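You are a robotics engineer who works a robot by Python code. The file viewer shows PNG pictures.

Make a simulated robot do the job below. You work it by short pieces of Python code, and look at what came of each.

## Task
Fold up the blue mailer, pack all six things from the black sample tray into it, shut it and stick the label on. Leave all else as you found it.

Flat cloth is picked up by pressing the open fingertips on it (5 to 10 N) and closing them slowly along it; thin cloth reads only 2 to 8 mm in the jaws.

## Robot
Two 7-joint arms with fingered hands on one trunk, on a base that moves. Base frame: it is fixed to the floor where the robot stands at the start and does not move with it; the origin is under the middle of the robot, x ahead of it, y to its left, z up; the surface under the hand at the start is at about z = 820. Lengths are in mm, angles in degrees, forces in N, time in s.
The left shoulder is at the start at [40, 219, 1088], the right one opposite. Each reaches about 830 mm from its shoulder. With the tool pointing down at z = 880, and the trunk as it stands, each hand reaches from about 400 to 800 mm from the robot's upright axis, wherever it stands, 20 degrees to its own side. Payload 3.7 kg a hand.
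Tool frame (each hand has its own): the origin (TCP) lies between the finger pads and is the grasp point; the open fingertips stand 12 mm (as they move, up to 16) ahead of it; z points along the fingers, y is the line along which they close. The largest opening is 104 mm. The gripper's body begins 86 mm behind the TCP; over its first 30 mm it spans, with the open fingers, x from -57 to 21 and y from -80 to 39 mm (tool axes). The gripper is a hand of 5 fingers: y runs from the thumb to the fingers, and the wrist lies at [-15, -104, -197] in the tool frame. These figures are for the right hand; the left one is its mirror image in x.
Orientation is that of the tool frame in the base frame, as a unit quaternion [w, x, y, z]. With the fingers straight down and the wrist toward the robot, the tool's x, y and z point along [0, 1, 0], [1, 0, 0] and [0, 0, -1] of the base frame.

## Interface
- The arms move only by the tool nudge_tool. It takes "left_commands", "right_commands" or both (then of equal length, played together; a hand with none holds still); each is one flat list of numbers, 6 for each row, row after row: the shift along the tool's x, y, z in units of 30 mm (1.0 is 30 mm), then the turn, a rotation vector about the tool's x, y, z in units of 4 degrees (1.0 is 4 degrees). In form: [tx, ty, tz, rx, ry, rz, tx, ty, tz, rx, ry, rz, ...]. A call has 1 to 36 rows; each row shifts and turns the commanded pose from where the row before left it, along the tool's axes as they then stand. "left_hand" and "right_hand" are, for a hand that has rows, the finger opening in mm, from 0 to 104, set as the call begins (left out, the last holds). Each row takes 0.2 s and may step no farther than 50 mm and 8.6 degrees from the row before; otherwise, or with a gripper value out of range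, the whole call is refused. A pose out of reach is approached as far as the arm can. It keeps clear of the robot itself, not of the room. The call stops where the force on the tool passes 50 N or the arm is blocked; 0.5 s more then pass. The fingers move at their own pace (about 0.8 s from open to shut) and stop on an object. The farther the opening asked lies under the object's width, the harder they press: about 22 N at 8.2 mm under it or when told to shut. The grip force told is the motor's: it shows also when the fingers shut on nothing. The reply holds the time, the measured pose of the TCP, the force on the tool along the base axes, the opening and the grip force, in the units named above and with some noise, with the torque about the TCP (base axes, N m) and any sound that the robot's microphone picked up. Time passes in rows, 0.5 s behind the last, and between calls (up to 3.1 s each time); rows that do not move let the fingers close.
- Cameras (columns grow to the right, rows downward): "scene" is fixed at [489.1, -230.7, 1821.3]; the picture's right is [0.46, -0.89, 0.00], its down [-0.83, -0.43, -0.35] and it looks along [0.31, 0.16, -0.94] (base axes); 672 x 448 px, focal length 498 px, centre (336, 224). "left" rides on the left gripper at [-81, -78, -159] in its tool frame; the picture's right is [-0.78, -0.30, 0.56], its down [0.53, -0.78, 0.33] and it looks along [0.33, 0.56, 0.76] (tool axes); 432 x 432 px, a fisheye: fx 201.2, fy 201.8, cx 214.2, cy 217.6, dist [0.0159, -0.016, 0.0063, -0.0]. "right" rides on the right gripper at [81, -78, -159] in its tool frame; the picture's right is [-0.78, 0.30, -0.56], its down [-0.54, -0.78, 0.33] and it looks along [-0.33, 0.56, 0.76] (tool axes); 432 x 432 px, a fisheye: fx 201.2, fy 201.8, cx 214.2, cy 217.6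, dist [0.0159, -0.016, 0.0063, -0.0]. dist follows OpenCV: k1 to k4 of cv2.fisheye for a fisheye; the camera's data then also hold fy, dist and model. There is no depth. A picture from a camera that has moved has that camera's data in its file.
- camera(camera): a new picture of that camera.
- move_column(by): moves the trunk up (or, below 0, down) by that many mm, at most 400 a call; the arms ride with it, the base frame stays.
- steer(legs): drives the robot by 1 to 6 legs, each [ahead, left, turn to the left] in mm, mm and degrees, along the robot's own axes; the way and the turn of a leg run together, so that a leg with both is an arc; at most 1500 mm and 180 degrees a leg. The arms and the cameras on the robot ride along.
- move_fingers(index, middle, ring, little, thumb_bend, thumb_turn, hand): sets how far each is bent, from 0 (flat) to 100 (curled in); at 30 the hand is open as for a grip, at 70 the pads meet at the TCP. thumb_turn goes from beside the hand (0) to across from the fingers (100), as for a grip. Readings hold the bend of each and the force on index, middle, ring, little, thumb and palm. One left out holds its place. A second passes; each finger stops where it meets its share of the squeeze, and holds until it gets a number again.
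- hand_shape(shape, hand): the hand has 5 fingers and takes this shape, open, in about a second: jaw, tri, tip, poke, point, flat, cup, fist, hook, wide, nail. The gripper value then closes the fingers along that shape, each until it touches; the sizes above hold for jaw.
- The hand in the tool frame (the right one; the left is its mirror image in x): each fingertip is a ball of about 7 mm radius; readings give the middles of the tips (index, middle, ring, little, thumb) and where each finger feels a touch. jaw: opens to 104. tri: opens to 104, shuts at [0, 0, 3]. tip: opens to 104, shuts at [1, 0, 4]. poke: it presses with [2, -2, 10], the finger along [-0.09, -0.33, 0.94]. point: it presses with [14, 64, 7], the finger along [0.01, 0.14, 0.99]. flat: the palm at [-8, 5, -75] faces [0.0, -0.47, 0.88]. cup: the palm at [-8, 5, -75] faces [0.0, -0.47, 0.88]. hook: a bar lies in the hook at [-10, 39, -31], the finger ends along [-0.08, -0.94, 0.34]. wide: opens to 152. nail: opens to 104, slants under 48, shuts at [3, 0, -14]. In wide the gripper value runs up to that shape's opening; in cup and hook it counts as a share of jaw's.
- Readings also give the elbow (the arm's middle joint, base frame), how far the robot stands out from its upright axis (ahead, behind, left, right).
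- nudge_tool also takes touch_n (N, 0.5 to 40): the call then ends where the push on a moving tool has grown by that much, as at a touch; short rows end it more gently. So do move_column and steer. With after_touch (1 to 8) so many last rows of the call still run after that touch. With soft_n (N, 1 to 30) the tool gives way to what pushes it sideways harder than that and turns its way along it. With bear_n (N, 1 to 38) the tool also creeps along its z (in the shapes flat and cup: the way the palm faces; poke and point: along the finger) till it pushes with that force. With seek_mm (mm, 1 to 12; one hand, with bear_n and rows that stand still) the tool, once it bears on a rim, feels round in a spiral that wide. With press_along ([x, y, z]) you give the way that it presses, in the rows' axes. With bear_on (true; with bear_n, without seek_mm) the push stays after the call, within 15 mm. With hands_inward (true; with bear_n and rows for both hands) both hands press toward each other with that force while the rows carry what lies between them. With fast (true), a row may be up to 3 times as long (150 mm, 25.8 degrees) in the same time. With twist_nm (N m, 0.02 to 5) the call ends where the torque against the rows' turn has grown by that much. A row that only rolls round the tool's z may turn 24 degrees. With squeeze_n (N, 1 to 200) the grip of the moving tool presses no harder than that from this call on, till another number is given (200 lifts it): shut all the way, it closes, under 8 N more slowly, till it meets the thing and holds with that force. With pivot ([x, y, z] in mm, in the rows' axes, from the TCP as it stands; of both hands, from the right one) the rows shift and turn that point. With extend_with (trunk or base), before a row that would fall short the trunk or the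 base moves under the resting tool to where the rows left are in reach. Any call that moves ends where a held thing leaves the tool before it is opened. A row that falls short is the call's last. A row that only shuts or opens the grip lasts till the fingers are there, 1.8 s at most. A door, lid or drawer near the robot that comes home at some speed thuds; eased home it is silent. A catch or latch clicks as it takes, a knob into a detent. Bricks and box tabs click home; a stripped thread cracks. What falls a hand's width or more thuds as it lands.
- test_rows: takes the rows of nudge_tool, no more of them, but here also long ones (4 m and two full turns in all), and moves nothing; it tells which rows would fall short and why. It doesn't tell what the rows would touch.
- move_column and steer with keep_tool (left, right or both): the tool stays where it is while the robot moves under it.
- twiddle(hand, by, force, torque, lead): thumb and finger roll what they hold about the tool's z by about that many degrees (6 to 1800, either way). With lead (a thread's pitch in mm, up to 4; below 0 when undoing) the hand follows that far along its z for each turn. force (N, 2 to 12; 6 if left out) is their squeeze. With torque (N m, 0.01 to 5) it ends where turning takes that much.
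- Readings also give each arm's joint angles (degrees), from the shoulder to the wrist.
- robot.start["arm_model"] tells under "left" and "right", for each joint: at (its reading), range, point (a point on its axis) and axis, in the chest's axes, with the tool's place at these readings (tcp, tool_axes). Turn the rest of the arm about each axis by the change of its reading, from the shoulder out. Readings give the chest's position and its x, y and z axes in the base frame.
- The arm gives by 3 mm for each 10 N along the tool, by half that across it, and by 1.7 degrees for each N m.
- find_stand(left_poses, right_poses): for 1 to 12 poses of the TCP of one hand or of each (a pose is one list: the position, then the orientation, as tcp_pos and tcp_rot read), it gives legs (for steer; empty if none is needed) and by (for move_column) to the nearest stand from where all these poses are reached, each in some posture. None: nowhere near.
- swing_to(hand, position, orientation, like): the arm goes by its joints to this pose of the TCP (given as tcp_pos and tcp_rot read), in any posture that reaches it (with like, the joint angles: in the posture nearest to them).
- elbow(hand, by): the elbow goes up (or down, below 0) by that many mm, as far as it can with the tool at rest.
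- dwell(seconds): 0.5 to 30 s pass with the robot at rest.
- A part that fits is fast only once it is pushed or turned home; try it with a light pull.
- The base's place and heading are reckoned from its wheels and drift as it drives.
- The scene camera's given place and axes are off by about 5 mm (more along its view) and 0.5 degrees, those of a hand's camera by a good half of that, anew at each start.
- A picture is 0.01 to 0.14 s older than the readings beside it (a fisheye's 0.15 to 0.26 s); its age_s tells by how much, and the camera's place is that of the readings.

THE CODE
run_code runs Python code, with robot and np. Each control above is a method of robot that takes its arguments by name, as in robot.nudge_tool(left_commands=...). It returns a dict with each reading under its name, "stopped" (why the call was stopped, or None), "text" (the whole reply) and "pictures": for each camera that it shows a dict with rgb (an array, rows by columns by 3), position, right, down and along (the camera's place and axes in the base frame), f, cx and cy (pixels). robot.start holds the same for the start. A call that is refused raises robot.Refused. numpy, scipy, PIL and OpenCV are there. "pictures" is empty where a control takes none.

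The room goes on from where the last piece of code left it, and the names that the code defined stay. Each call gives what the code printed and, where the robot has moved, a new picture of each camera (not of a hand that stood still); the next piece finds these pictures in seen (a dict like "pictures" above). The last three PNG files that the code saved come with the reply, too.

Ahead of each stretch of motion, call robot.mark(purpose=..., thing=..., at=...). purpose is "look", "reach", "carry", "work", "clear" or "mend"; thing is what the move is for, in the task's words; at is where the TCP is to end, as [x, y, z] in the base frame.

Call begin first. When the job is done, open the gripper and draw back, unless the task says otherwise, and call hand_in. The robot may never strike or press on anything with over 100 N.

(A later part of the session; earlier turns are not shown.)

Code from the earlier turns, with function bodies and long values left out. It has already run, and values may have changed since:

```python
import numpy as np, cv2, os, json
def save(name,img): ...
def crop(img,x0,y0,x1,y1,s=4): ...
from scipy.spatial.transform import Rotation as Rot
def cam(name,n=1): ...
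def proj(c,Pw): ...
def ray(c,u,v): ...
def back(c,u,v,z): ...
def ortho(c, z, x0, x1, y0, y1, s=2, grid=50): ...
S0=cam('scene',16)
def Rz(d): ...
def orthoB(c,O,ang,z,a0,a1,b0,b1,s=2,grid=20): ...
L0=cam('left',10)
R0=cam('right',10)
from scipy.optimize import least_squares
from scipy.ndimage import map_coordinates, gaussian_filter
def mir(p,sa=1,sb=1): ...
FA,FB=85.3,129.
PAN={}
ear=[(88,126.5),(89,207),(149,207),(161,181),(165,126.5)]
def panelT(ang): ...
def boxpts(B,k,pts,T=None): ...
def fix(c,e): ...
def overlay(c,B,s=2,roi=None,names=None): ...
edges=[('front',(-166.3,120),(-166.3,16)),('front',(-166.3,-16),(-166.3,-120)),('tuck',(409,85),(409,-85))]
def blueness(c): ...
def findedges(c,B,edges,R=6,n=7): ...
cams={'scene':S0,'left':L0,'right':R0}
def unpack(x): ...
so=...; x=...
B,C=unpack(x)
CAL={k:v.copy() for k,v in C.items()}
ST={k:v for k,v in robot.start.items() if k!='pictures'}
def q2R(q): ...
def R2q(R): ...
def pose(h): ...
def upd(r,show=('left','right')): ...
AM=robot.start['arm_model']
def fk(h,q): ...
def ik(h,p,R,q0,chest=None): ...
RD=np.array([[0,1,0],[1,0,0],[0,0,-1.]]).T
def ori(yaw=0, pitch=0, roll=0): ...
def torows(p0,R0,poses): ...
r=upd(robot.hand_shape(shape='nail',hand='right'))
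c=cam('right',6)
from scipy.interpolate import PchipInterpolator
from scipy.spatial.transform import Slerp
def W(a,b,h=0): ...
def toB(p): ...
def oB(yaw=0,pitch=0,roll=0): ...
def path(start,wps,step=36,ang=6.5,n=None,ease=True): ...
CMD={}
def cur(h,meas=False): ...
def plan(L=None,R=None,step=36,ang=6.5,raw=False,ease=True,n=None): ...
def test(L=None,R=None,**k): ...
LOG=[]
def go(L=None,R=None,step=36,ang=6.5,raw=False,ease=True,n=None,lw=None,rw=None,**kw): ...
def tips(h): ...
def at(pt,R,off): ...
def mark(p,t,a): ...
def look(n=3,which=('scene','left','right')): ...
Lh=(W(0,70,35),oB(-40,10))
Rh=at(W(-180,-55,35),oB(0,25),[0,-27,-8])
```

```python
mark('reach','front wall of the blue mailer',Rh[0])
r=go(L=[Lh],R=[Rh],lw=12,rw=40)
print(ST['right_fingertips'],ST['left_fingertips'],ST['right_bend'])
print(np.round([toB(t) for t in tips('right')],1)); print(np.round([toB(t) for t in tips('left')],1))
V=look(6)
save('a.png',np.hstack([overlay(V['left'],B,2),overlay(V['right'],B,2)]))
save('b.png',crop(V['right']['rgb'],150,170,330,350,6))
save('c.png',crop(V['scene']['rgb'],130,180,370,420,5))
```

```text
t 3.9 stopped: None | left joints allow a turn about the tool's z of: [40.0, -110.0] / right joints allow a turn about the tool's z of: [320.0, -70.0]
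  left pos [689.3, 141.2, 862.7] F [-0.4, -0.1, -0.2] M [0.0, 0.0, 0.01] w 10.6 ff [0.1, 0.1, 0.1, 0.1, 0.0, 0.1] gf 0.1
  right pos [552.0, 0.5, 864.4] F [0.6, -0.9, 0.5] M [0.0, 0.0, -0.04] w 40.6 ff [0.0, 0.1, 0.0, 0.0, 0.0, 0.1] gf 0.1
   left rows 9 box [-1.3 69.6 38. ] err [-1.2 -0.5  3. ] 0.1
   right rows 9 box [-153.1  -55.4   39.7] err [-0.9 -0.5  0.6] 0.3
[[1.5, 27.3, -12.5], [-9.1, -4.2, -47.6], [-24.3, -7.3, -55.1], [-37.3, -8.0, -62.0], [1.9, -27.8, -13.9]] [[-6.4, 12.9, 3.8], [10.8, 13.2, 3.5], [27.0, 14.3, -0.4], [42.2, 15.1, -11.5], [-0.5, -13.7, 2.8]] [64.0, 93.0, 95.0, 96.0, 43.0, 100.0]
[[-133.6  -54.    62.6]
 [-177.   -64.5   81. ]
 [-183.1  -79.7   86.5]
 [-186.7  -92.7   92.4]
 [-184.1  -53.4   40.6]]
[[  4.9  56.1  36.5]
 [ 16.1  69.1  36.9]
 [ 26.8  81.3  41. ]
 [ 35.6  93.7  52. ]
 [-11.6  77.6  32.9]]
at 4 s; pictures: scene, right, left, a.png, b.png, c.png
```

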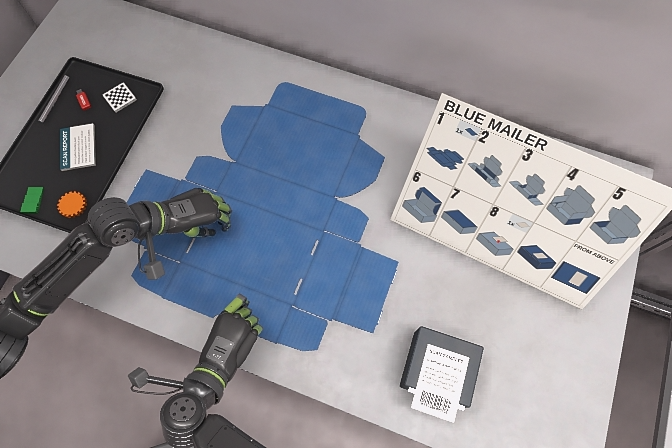

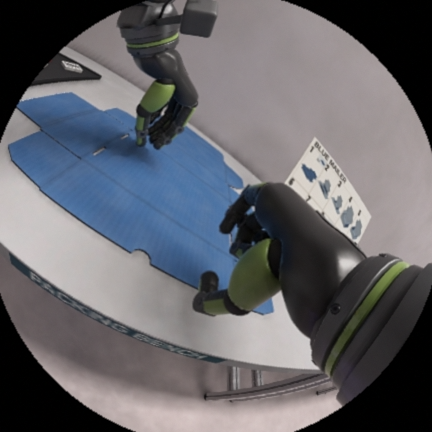

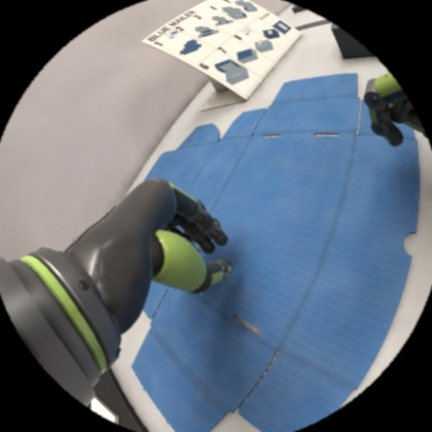

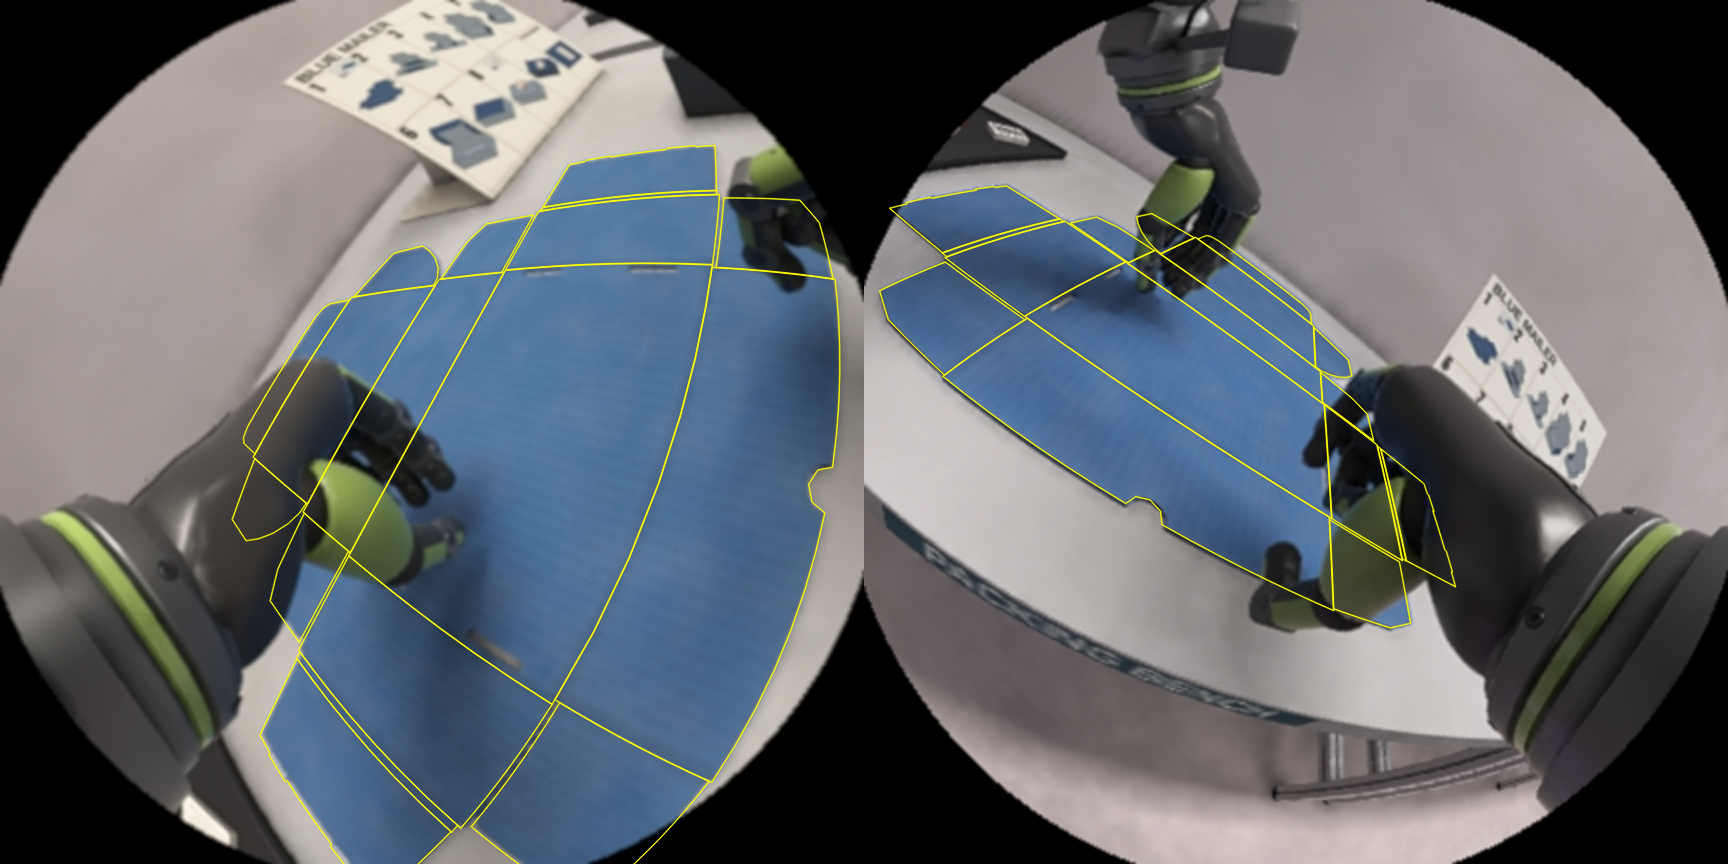

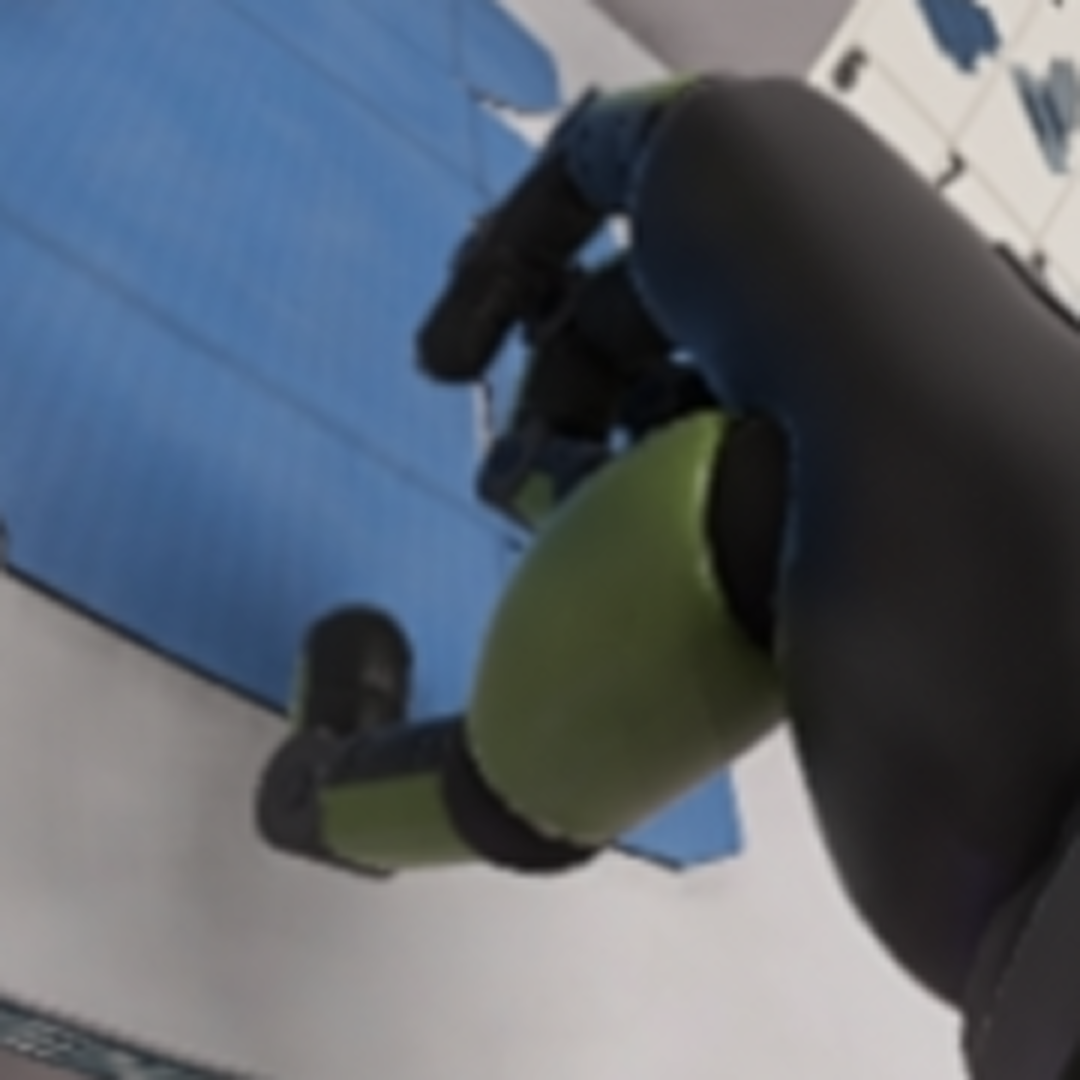

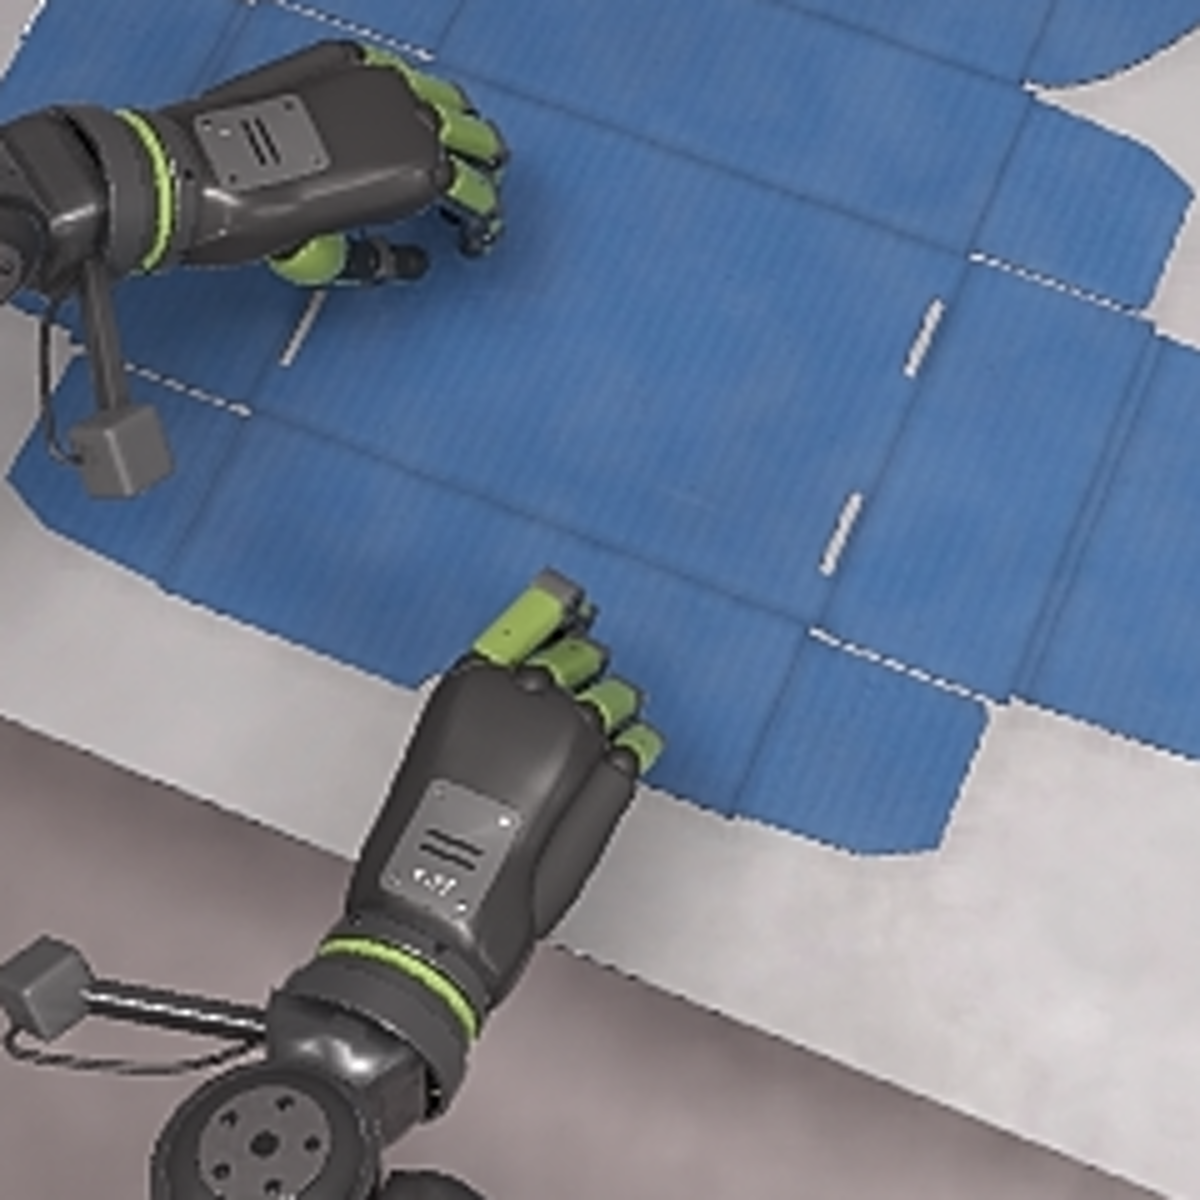

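```python
def toolplane(c,h,u,v,x=2):
    p,R=pose(h); o=R.T@(c['position']-p); d=R.T@ray(c,u,v); return o+d*(x-o[0])/d[0]
c=V['right']
for nm,(u,v) in dict(tIP=(305,795),tTip=(358,655),tMCP=(510,790),tnail=(297,680),iDIP=(500,265),iTip=(457,345),iPIP=(600,150)).items():
    print(nm,np.round(toolplane(c,'right',u/6+150-.4,v/6+170-.4),1))
print((proj(c,tips('right'))-[150,170]+.4)*6)
im=crop(c['rgb'],180,190,260,320,9); im=(255*(im/255.)**0.55).astype(np.uint8)
im2=crop(V['left']['rgb'],350,60,432,170,10); im2=(255*(im2/255.)**0.55).astype(np.uint8)
save('a.png',im); save('b.png',im2)
```

```text
tIP [  2.  -48.5 -15.6]
tTip [  2.  -27.4 -16.8]
tMCP [  2.  -47.9 -58.3]
tnail [  2.  -30.1  -1.5]
iDIP [  2.   41.7 -20.7]
iTip [  2.   27.3 -15.3]
iPIP [  2.   56.9 -40.8]
[[449.17688168 351.51945368]
 [603.24706007 505.85439201]
 [714.90174888 565.47264586]
 [811.89532384 600.55035448]
 [346.5362073  659.60679973]]
at 4 s; pictures: a.png, b.png
```

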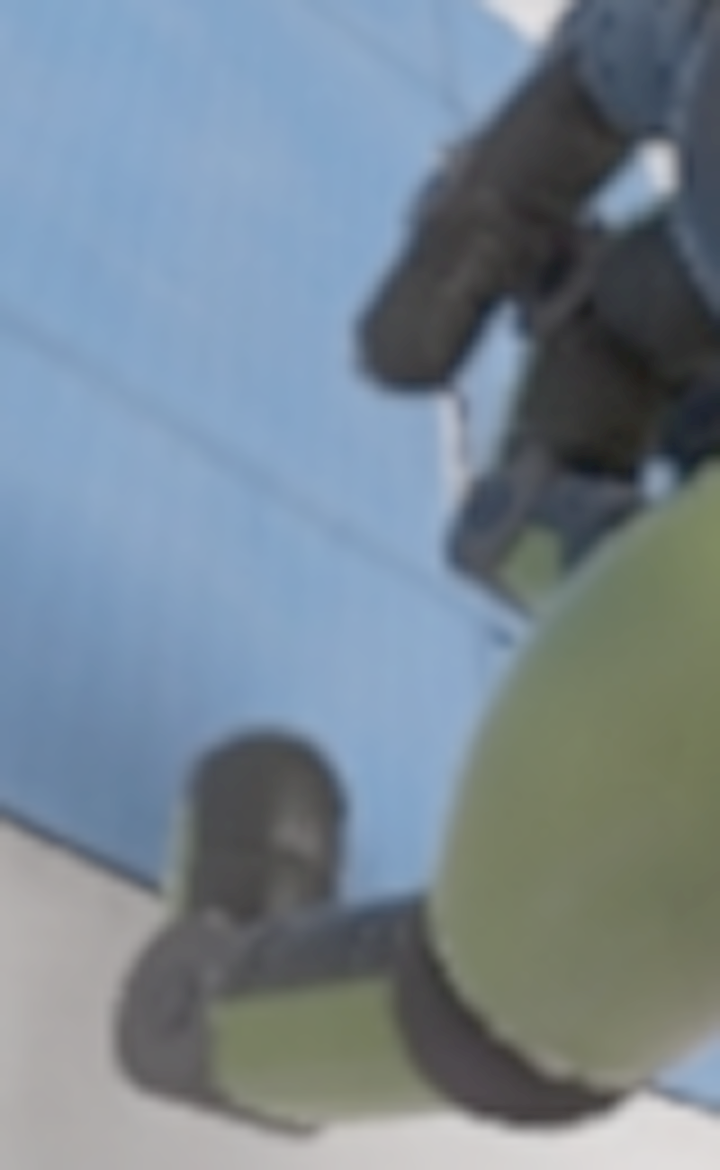

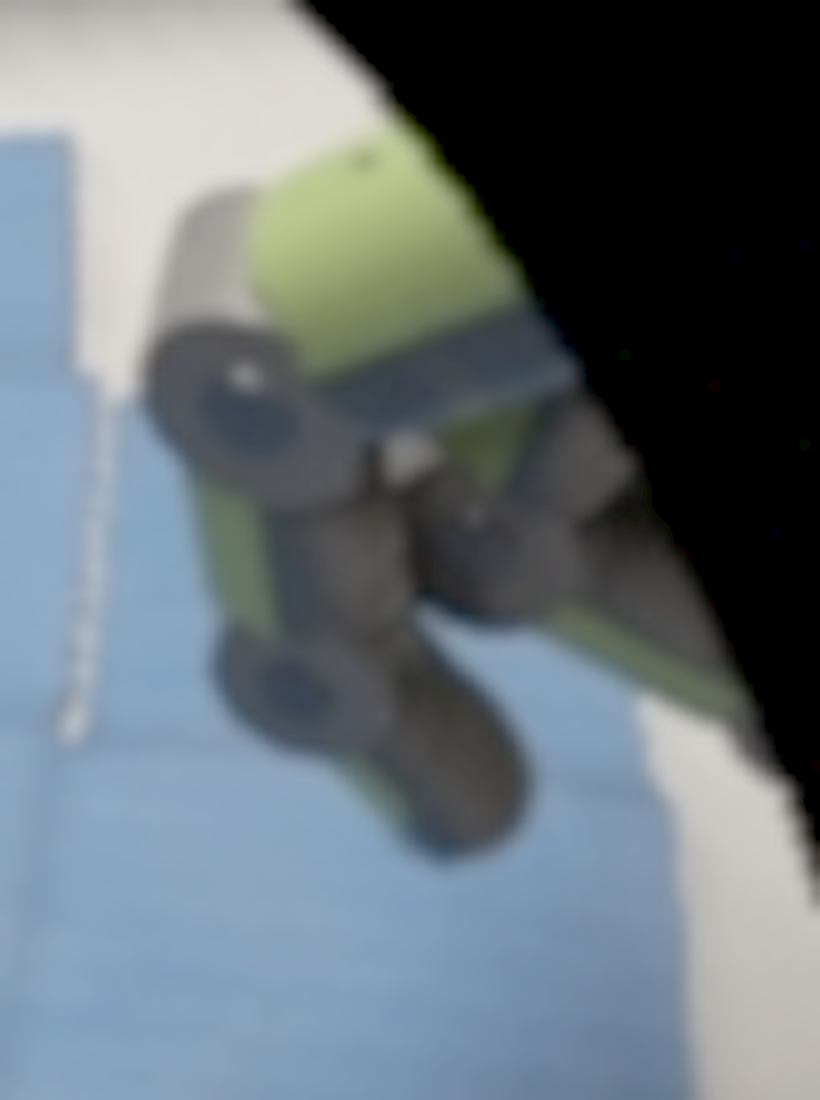

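```python
TH=[1.9,-27.8,-13.9]; IX=[1.5,27.3,-12.5]
Rl=oB(-40,3); Rr=oB(0,6)
mark('reach','floor of the blue mailer',W(0,70,10))
r=go(L=[(W(0,70,19),Rl)],R=[at(W(-177,-55,20),Rr,TH)],step=12,ang=6)
r=go(L=[(W(0,70,0),Rl)],step=2,ease=False,touch_n=2)
print(np.round(tips('left'),1))
```

```text
t 5.2 stopped: None | left joints allow a turn about the tool's z of: [30.0, -100.0] / right joints allow a turn about the tool's z of: [110.0, -50.0]
  left pos [689.3, 141.8, 844.5] F [0.6, -0.7, 0.3] M [-0.03, -0.01, 0.0] w 10.6 ff [0.0, 0.1, 0.0, 0.1, 0.1, 0.0] gf 0.0
  right pos [557.0, -0.7, 834.2] F [0.7, 0.6, 0.4] M [0.0, 0.02, -0.01] w 40.6 ff [0.1, 0.1, 0.1, 0.1, 0.0, 0.0] gf 0.1
   left rows 5 box [-1.2 70.2 19.8] err [-1.2  0.1  0.8] 0.3
   right rows 5 box [-148.2  -57.1    9.5] err [-0.3 -0.2  0.4] 0.3
t 7.1 stopped: stopped in row 7 (left hand): the force on the tool changed by as much as was asked; the commanded pose now lies on the row's line, as far along as the tool got | left joints allow a turn about the tool's z of: [30.0, -100.0] / stopped in row 7 (left hand): the force on the tool changed by as much as was asked; the commanded pose now lies on the row's line, as far along as the tool got
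  left pos [691.3, 141.2, 836.1] F [-0.5, 0.3, 1.1] M [-0.01, 0.03, 0.0] w 10.6 ff [0.0, 0.0, 0.1, 0.0, 1.1, 0.1] gf 0.0
   left rows 10 box [ 0.7 69.4 11.4] err [ 0.8 -0.5 11.4] 0.2
[[698.6 128.6 833. ]
 [708.4 142.8 833.3]
 [718.5 157.1 837.1]
 [726.8 168.2 848.5]
 [679.8 148.3 832.6]]
at 7 s; pictures: scene, right, left
```

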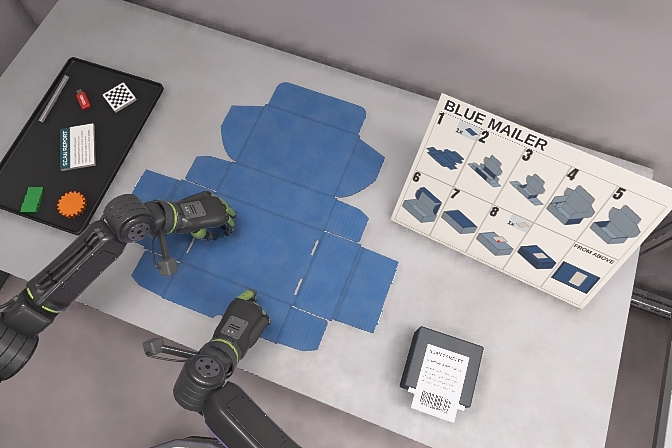

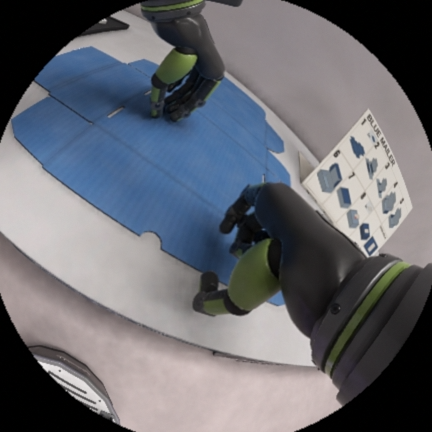

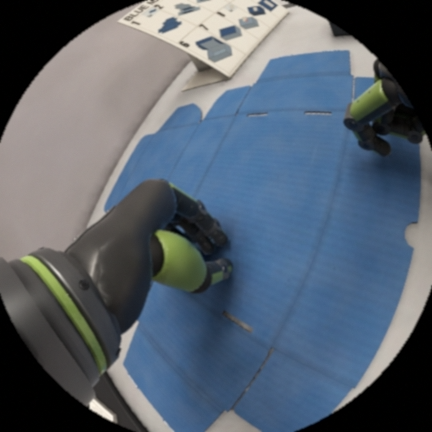

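```python
mark('work','hold down the blue mailer',pose('left')[0])
r=robot.nudge_tool(left_commands=[0]*6*3,bear_n=10,bear_on=True); upd(r); CMD.pop('left',None)
mark('reach','front wall of the blue mailer',at(W(-177,-55,6),Rr,TH)[0])
r=go(R=[at(W(-177,-55,-2),Rr,TH)],step=2,ease=False,touch_n=2)
print(np.round([toB(t) for t in tips('right')],1)); print([l for l in r['text'].split('\n') if 'touch' in l])
V=look(6,('left','right'))
save('a.png',(255*(crop(V['right']['rgb'],150,200,290,340,7)/255.)**0.6).astype(np.uint8))
```

```text
t 8.2 stopped: None | left joints allow a turn about the tool's z of: [20.0, -100.0]
  left pos [691.3, 141.7, 835.4] F [-2.2, 1.4, 8.8] M [0.11, 0.17, -0.01] w 13.3 ff [0.0, 0.1, 0.0, 0.0, 9.1, 0.1] gf 0.1
  right pos [555.7, -2.0, 834.7] F [0.0, 0.0, -0.6] M [-0.01, 0.01, -0.02] w 40.6 ff [0.0, 0.1, 0.1, 0.1, 0.1, 0.0] gf 0.1
t 10.9 stopped: stopped in row 11 (right hand): the force on the tool changed by as much as was asked; the commanded pose now lies on the row's line, as far along as the tool got | right joints allow a turn about the tool's z of: [110.0, -50.0] / stopped in row 11 (right hand): the force on the tool changed by as much as was asked; the commanded pose now lies on the row's line, as far along as the tool got
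  right pos [556.5, -1.4, 816.5] F [-0.1, 0.1, 0.0] M [-0.01, -0.02, 0.02] w 40.5 ff [0.0, 0.0, 0.0, 0.0, 0.3, 0.1] gf 0.0
   right rows 11 box [-148.8  -57.7   -8.2] err [-0.8 -0.9  4.7] 0.3
[[-123.   -56.3    7.2]
 [-158.   -67.1   38.7]
 [-161.9  -82.3   45.7]
 [-163.3  -95.3   52.5]
 [-178.1  -56.9    4. ]]
['left_touch: [-, -, -, -, [-3.1, -16.7, 11.7]]']
at 11 s; pictures: scene, right, a.png
```

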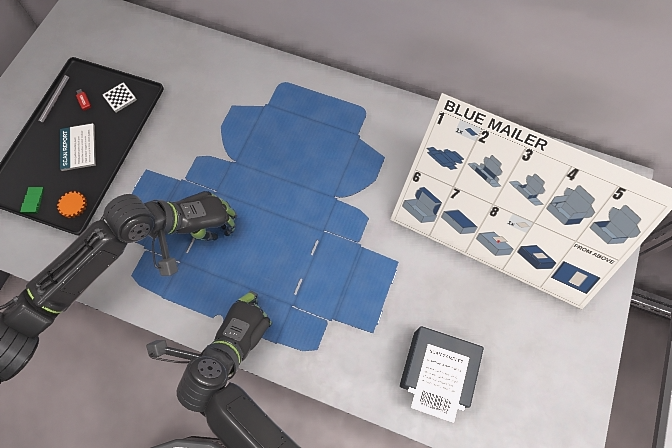

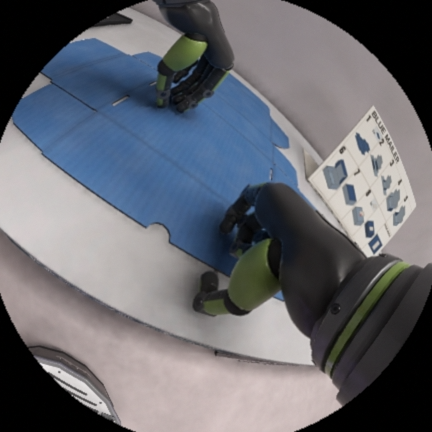

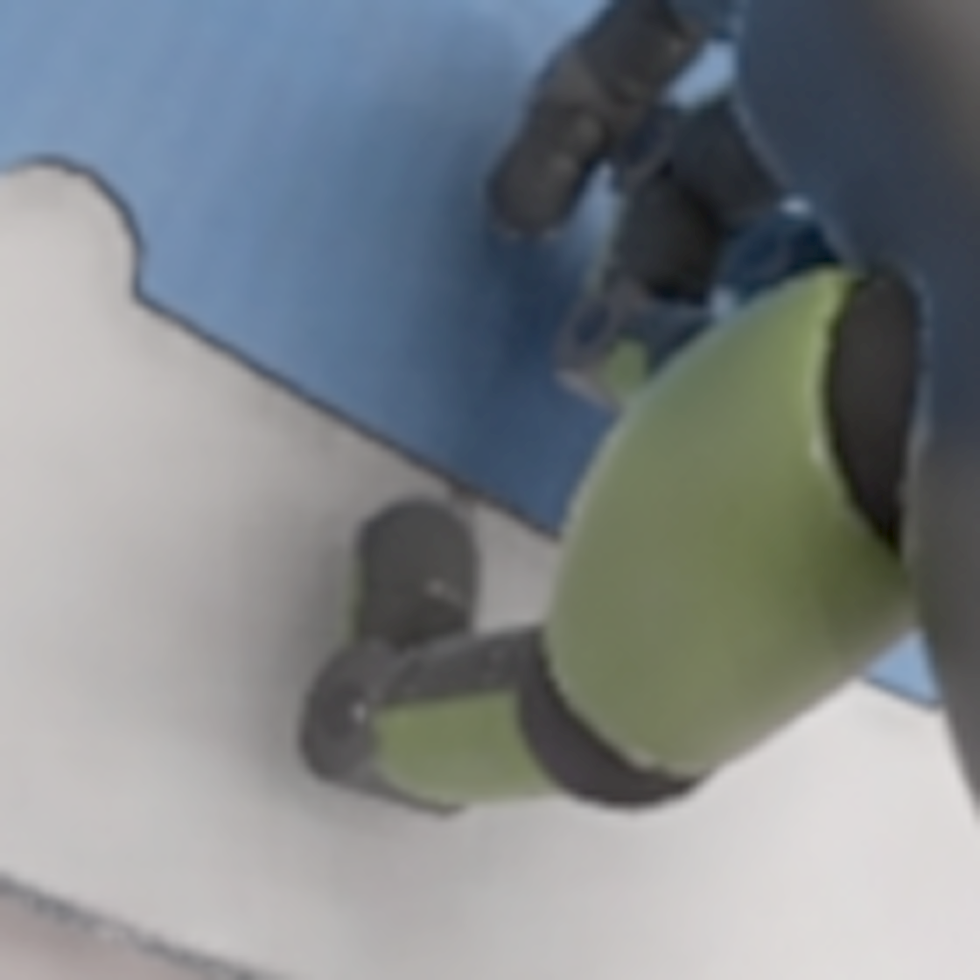

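```python
def touches(h):
    t=ST.get(h+'_touch'); p,R=pose(h); out=[]
    for l in LOG[-1]['text'].split('\n'):
        if l.startswith(h+'_touch'):
            print('  ',l)
            for i,v in enumerate(LOG[-1][h+'_touch']):
                if isinstance(v,(list,tuple,np.ndarray)): print('    finger',i,'box',np.round(toB(p+R@np.array(v,float)),1))
def rep(h):
    print('  tips',np.round([toB(t) for t in tips(h)[[0,4]]],1).tolist(),'tool',ST[h+'_fingertips'][0],ST[h+'_fingertips'][4]); touches(h)
def dB(a,b,h): return Rz(B['yaw'])@np.array([a,b,h],float)
def gam(im,g=0.65): return (255*(im/255.)**g).astype(np.uint8)
p,R=pose('right')
mark('work','front wall of the blue mailer',p+dB(14,0,0))
r=go(R=[(p,R)]*2+[(p+dB(1.5*i,0,0),R) for i in range(1,10)],raw=True,bear_n=3)
rep('right'); print(ST['left_wrist_force'])
V=look(6,('left','right'))
save('a.png',gam(crop(V['right']['rgb'],150,200,290,340,7)))
```

```text
t 13.8 stopped: None | right joints allow a turn about the tool's z of: [100.0, -40.0]
  right pos [567.8, -0.5, 815.1] F [-2.4, -1.3, 2.0] M [0.0, 0.04, 0.06] w 40.6 ff [0.0, 0.0, 0.0, 0.0, 4.7, 0.1] gf 0.0
   right rows 11 box [-137.5  -58.1   -9.6] err [-2.1 -0.6 -1.4] 0.0
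  tips [[-111.6, -56.6, 5.8], [-168.6, -57.1, 2.8]] tool [1.5, 27.3, -12.5] [1.1, -29.7, -15.6]
   right_touch: [-, -, -, -, [-2.1, -25.2, -6.9]]
    finger 4 box [-163.2  -60.2   -5.4]
[1.7, 1.4, 9.3]
at 14 s; pictures: scene, right, a.png
```

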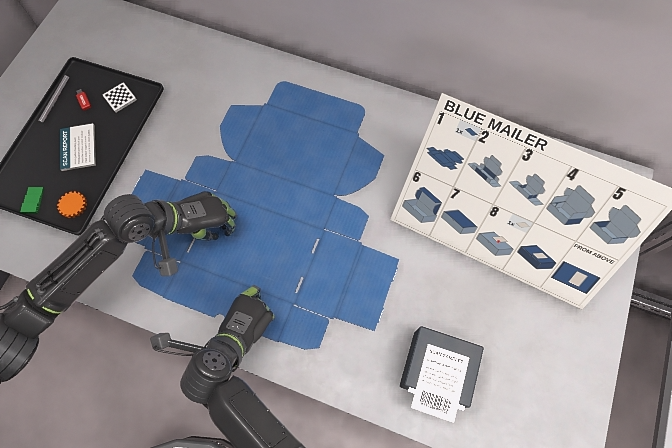

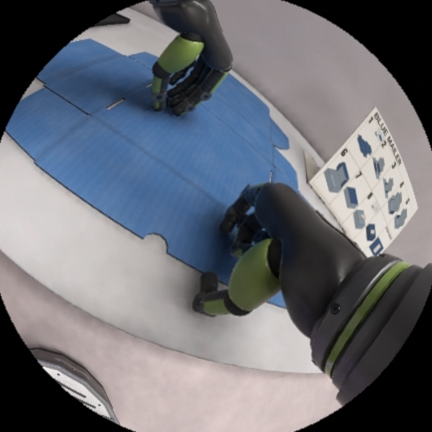

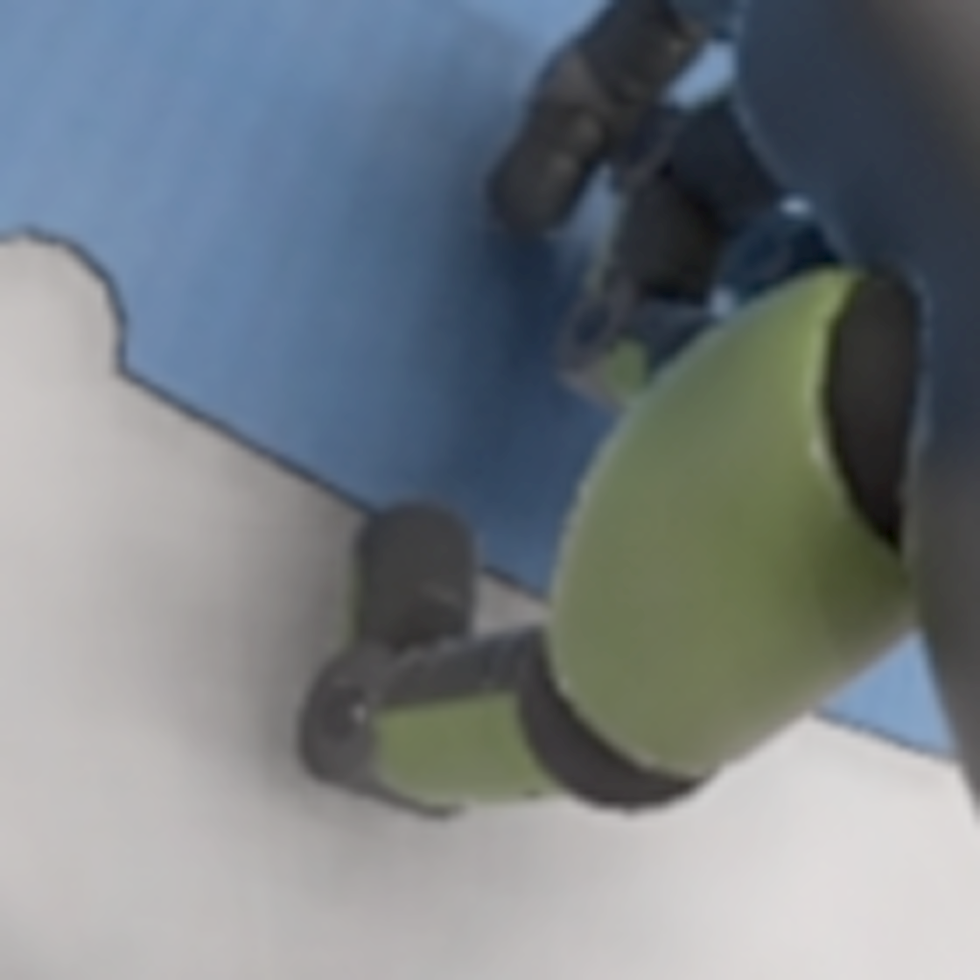

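```python
NT=np.array([0,-23.5,-5.5])  # thumb nail tip, unloaded, tool frame
p,R=pose('right'); n0=toB(p+R@NT); print(n0)
rad=78.; ha=n0[0]+rad; hh=n0[2]+1.0
ps=[]
for th in [2,5,9,14,19,24,29,34,38,41]:
    t=np.radians(th); rr=rad-min(th,10)*0.12
    ps.append(at(W(ha-rr*np.cos(t),n0[1],hh+rr*np.sin(t)),oB(0,6+th*0.2),NT))
mark('work','front wall of the blue mailer',ps[-1][0])
r=go(R=ps,raw=True)
rep('right'); print(ST['left_wrist_force'])
V=look(4)
save('a.png',np.hstack([overlay(V['left'],B,2),overlay(V['right'],B,2)]))
```

```text
[-161.40404113  -58.13863026   -6.60177453]
t 16.3 stopped: None | right joints allow a turn about the tool's z of: [110.0, -50.0]
  right pos [589.7, 2.1, 869.7] F [0.0, -0.6, -0.1] M [-0.01, 0.0, -0.01] w 40.4 ff [0.0, 0.1, 0.1, 0.0, 0.0, 0.0] gf 0.0
   right rows 10 box [-115.4  -57.9   45. ] err [ 1.8  0.5 -0.2] 0.4
  tips [[-92.0, -56.5, 63.8], [-144.5, -56.6, 53.4]] tool [1.5, 27.3, -12.5] [1.1, -26.2, -15.2]
[1.9, -0.1, 9.5]
at 16 s; pictures: scene, right, a.png
```

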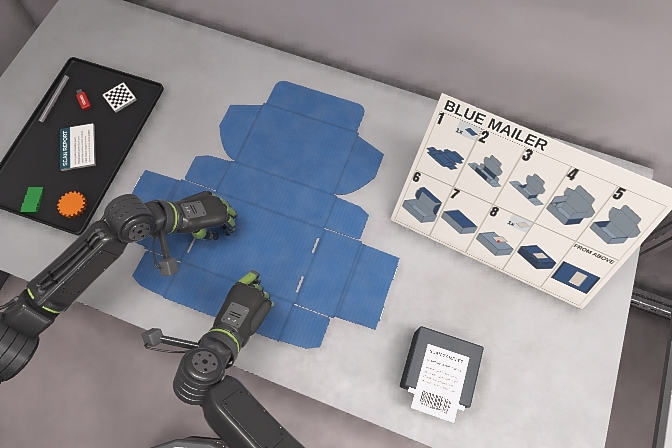

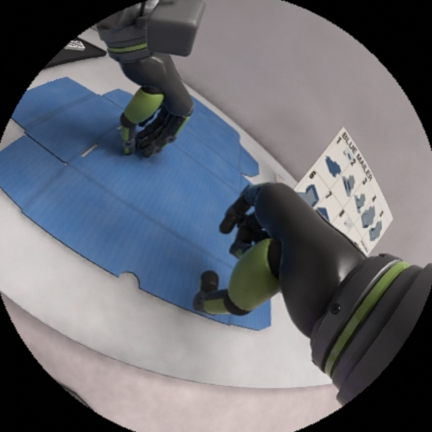

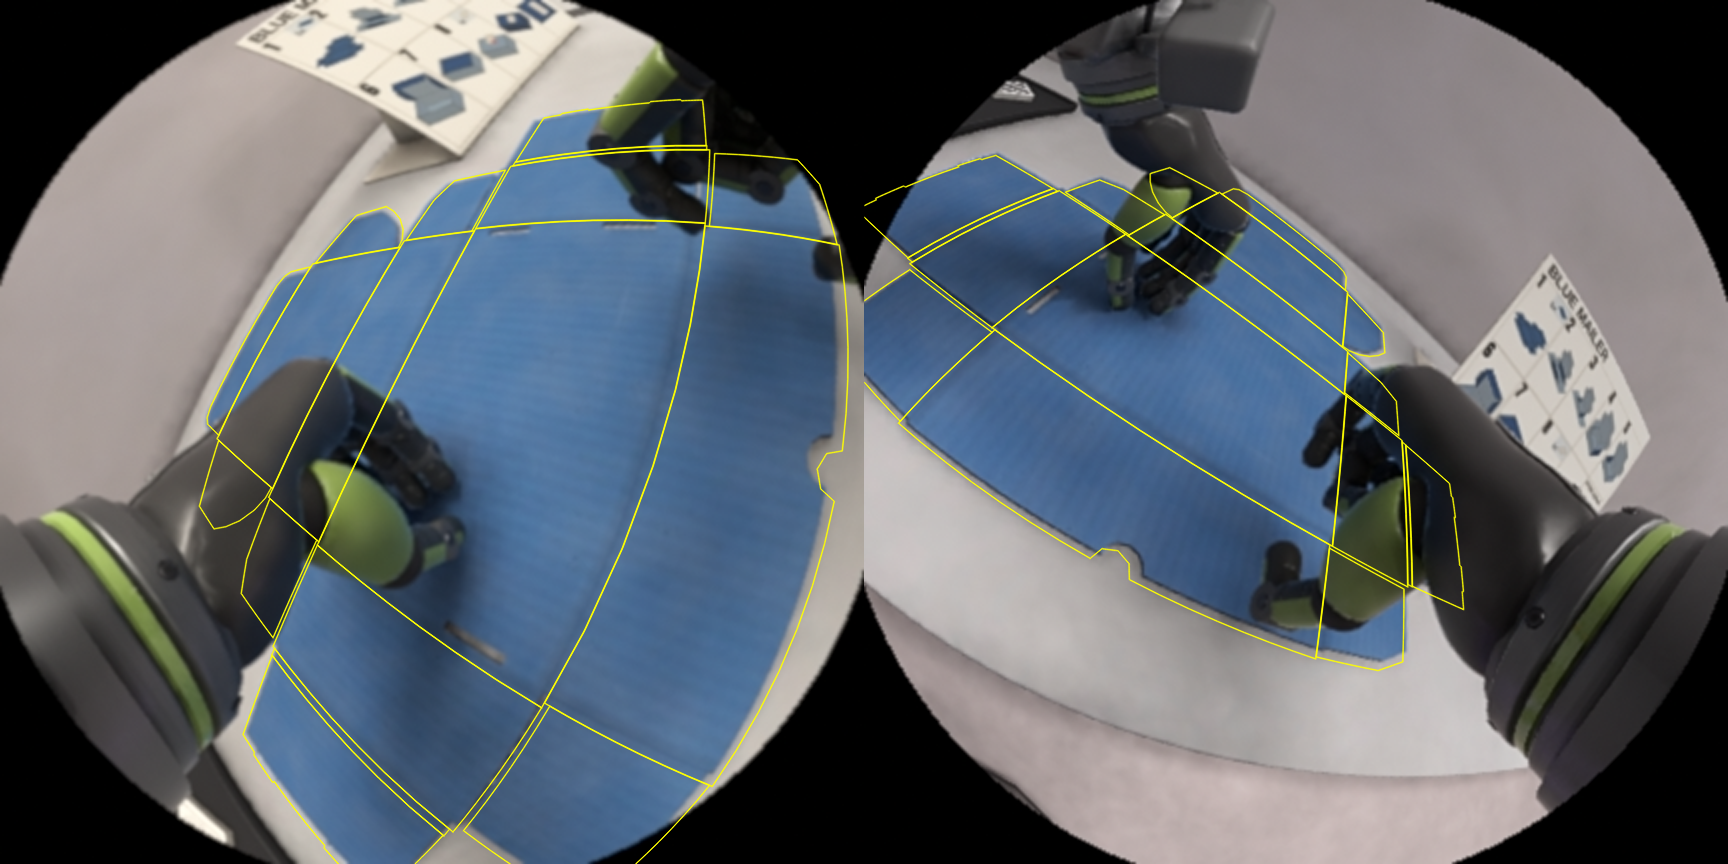

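```python
def fitbox(V,B,free=(),pose_free=True,E=None,R=6,its=3,verbose=True,sig=None):
    E=E or edges; B=dict(B); B['ang']=dict(B['ang'])
    def mk(x):
        Bq=dict(B); Bq['ang']=dict(B['ang'])
        if pose_free: Bq['x'],Bq['y'],Bq['yaw']=x[:3]
        for i,k in enumerate(free): Bq['ang'][k]=x[3+i]
        return Bq
    x0=np.r_[B['x'],B['y'],B['yaw'],[B['ang'].get(k,0) for k in free]]; x=x0.copy()
    for it in range(its):
        obs={k:findedges(c,mk(x),E,R) for k,c in V.items()}
        def res(x):
            Bq=mk(x); T=panelT(Bq['ang']); r=[]
            for k,c in V.items():
                for o in obs[k]: r.append((proj(c,boxpts(Bq,o[0],[o[1]],T))[0]-o[2])@o[3]/0.6)
            return np.r_[r,(x-x0)/20]
        so=least_squares(res,x,loss='cauchy'); x=so.x
    if verbose: print({k:len(v) for k,v in obs.items()},'cost',round(so.cost,1),np.round(x,2))
    return mk(x)
V=look(8)
Bn=fitbox(V,B,('front',),R=8)
for k in V: fitbox({k:V[k]},Bn,())
save('a.png',np.hstack([overlay(V['left'],Bn,2),overlay(V['right'],Bn,2)]))
save('b.png',gam(crop(V['right']['rgb'],60,220,290,350,6)))
```

```text
{'scene': 117, 'left': 73, 'right': 66} cost 68.3 [7.0271e+02 7.2580e+01 7.1300e+00 1.5000e-01]
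{'scene': 116} cost 5.0 [701.51  72.09   7.22]
{'left': 74} cost 31.3 [703.03  73.36   7.31]
{'right': 68} cost 13.1 [702.99  72.89   7.06]
at 16 s; pictures: a.png, b.png
```

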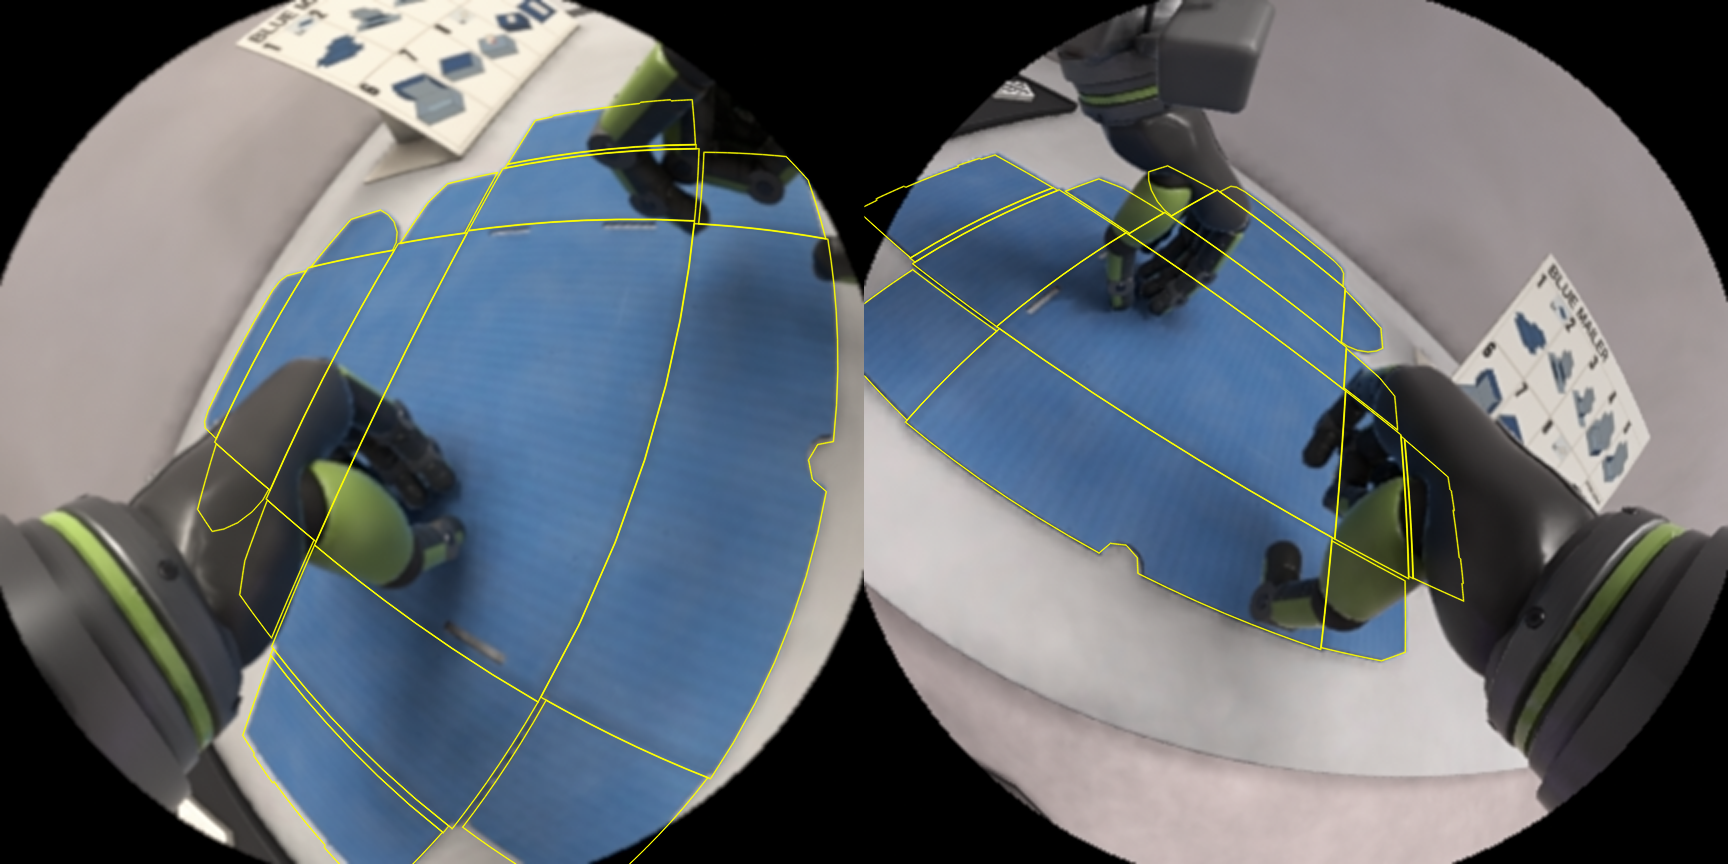

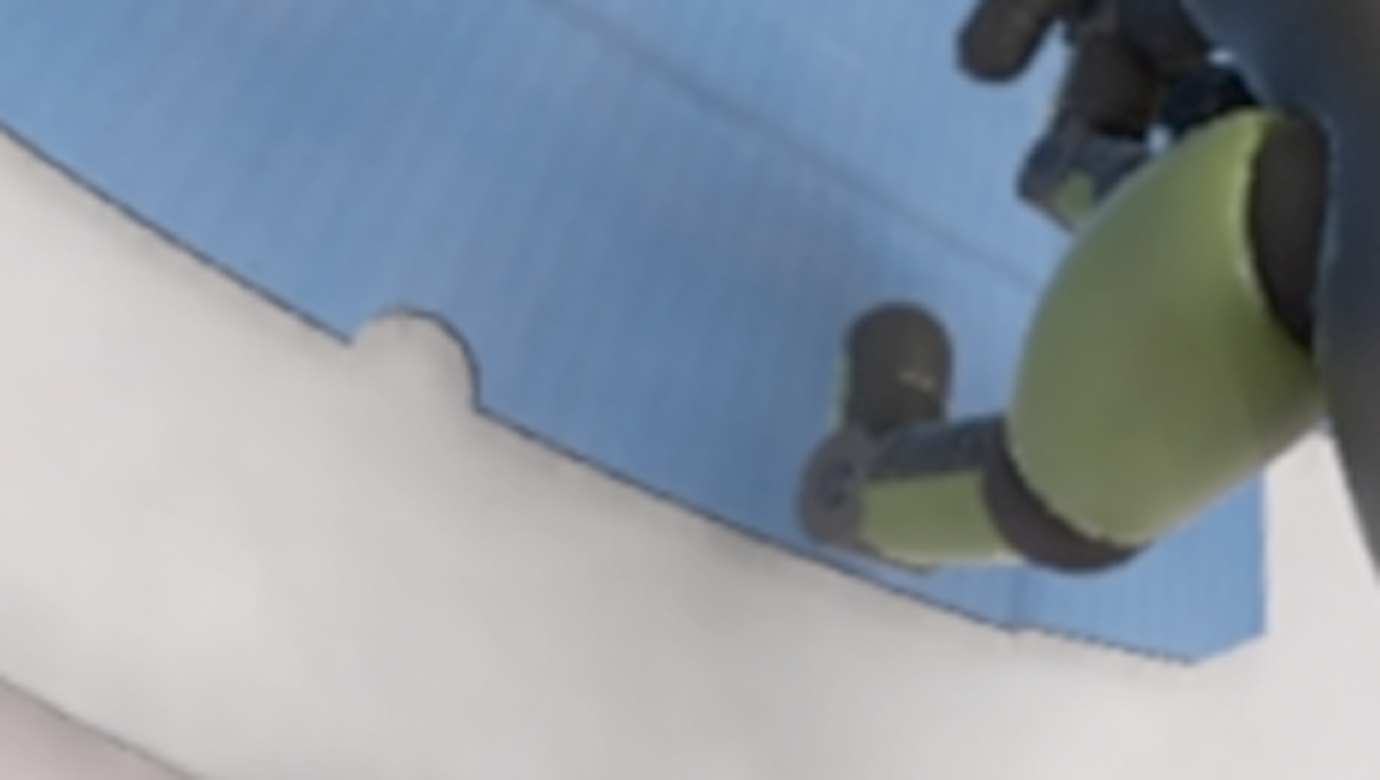

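```python
sets=[{'scene':S0,'left':L0,'right':R0},{k:cam(k,8) for k in ('scene','left','right')}]
names=['scene','left','right']
x=np.r_[822.8,B['s'],np.concatenate([CAL[k] for k in names]),B['x'],B['y'],B['yaw'],Bn['x'],Bn['y'],Bn['yaw']]
def unp(x): return [dict(x=x[20+3*i],y=x[21+3*i],yaw=x[22+3*i],z=x[0],s=x[1],ang={}) for i in range(len(sets))],{k:x[2+6*i:8+6*i] for i,k in enumerate(names)}
for it in range(2):
    Bs,C=unp(x); obs=[{k:findedges(fix(s[k],C[k]),Bs[i],edges,4) for k in names} for i,s in enumerate(sets)]
    def res(x):
        Bs,C=unp(x); T=panelT({}); r=[]
        for i,s in enumerate(sets):
            for k in names:
                o_=obs[i][k]; uv=proj(fix(s[k],C[k]),boxpts(Bs[i],'floor',[o[1] for o in o_],T))
                r+=list(np.sum((uv-np.array([o[2] for o in o_]))*np.array([o[3] for o in o_]),1)/0.7)
        for k in names: r+=list(C[k]/(np.array([3,3,8,.3,.3,.3]) if k=='scene' else np.array([2,2,3,.2,.2,.2])))
        r.append((x[0]-822.5)/0.4); return np.array(r)
    so=least_squares(res,x,loss='soft_l1'); x=so.x
np.set_printoptions(suppress=True,precision=2,linewidth=160)
print(so.cost,x, x[1])
Bs,C=unp(x); CAL={k:v.copy() for k,v in C.items()}; B=Bs[1]; print(B)
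```

```text
44.65426841538803 [822.92   0.98   2.34   6.26  14.43   0.01   0.1    0.45  -0.08   1.11  -0.15  -0.19   0.18   0.24  -0.14   2.93  -0.36  -0.13   0.29  -0.03 697.23  70.65
   5.97 701.19  70.79   6.93] 0.9821499328335627
{'x': np.float64(701.194909593346), 'y': np.float64(70.78880154053496), 'yaw': np.float64(6.928157004188576), 'z': np.float64(822.9213464283334), 's': np.float64(0.9821499328335627), 'ang': {}}
at 16 s; pictures: none, as the robot has not moved
```

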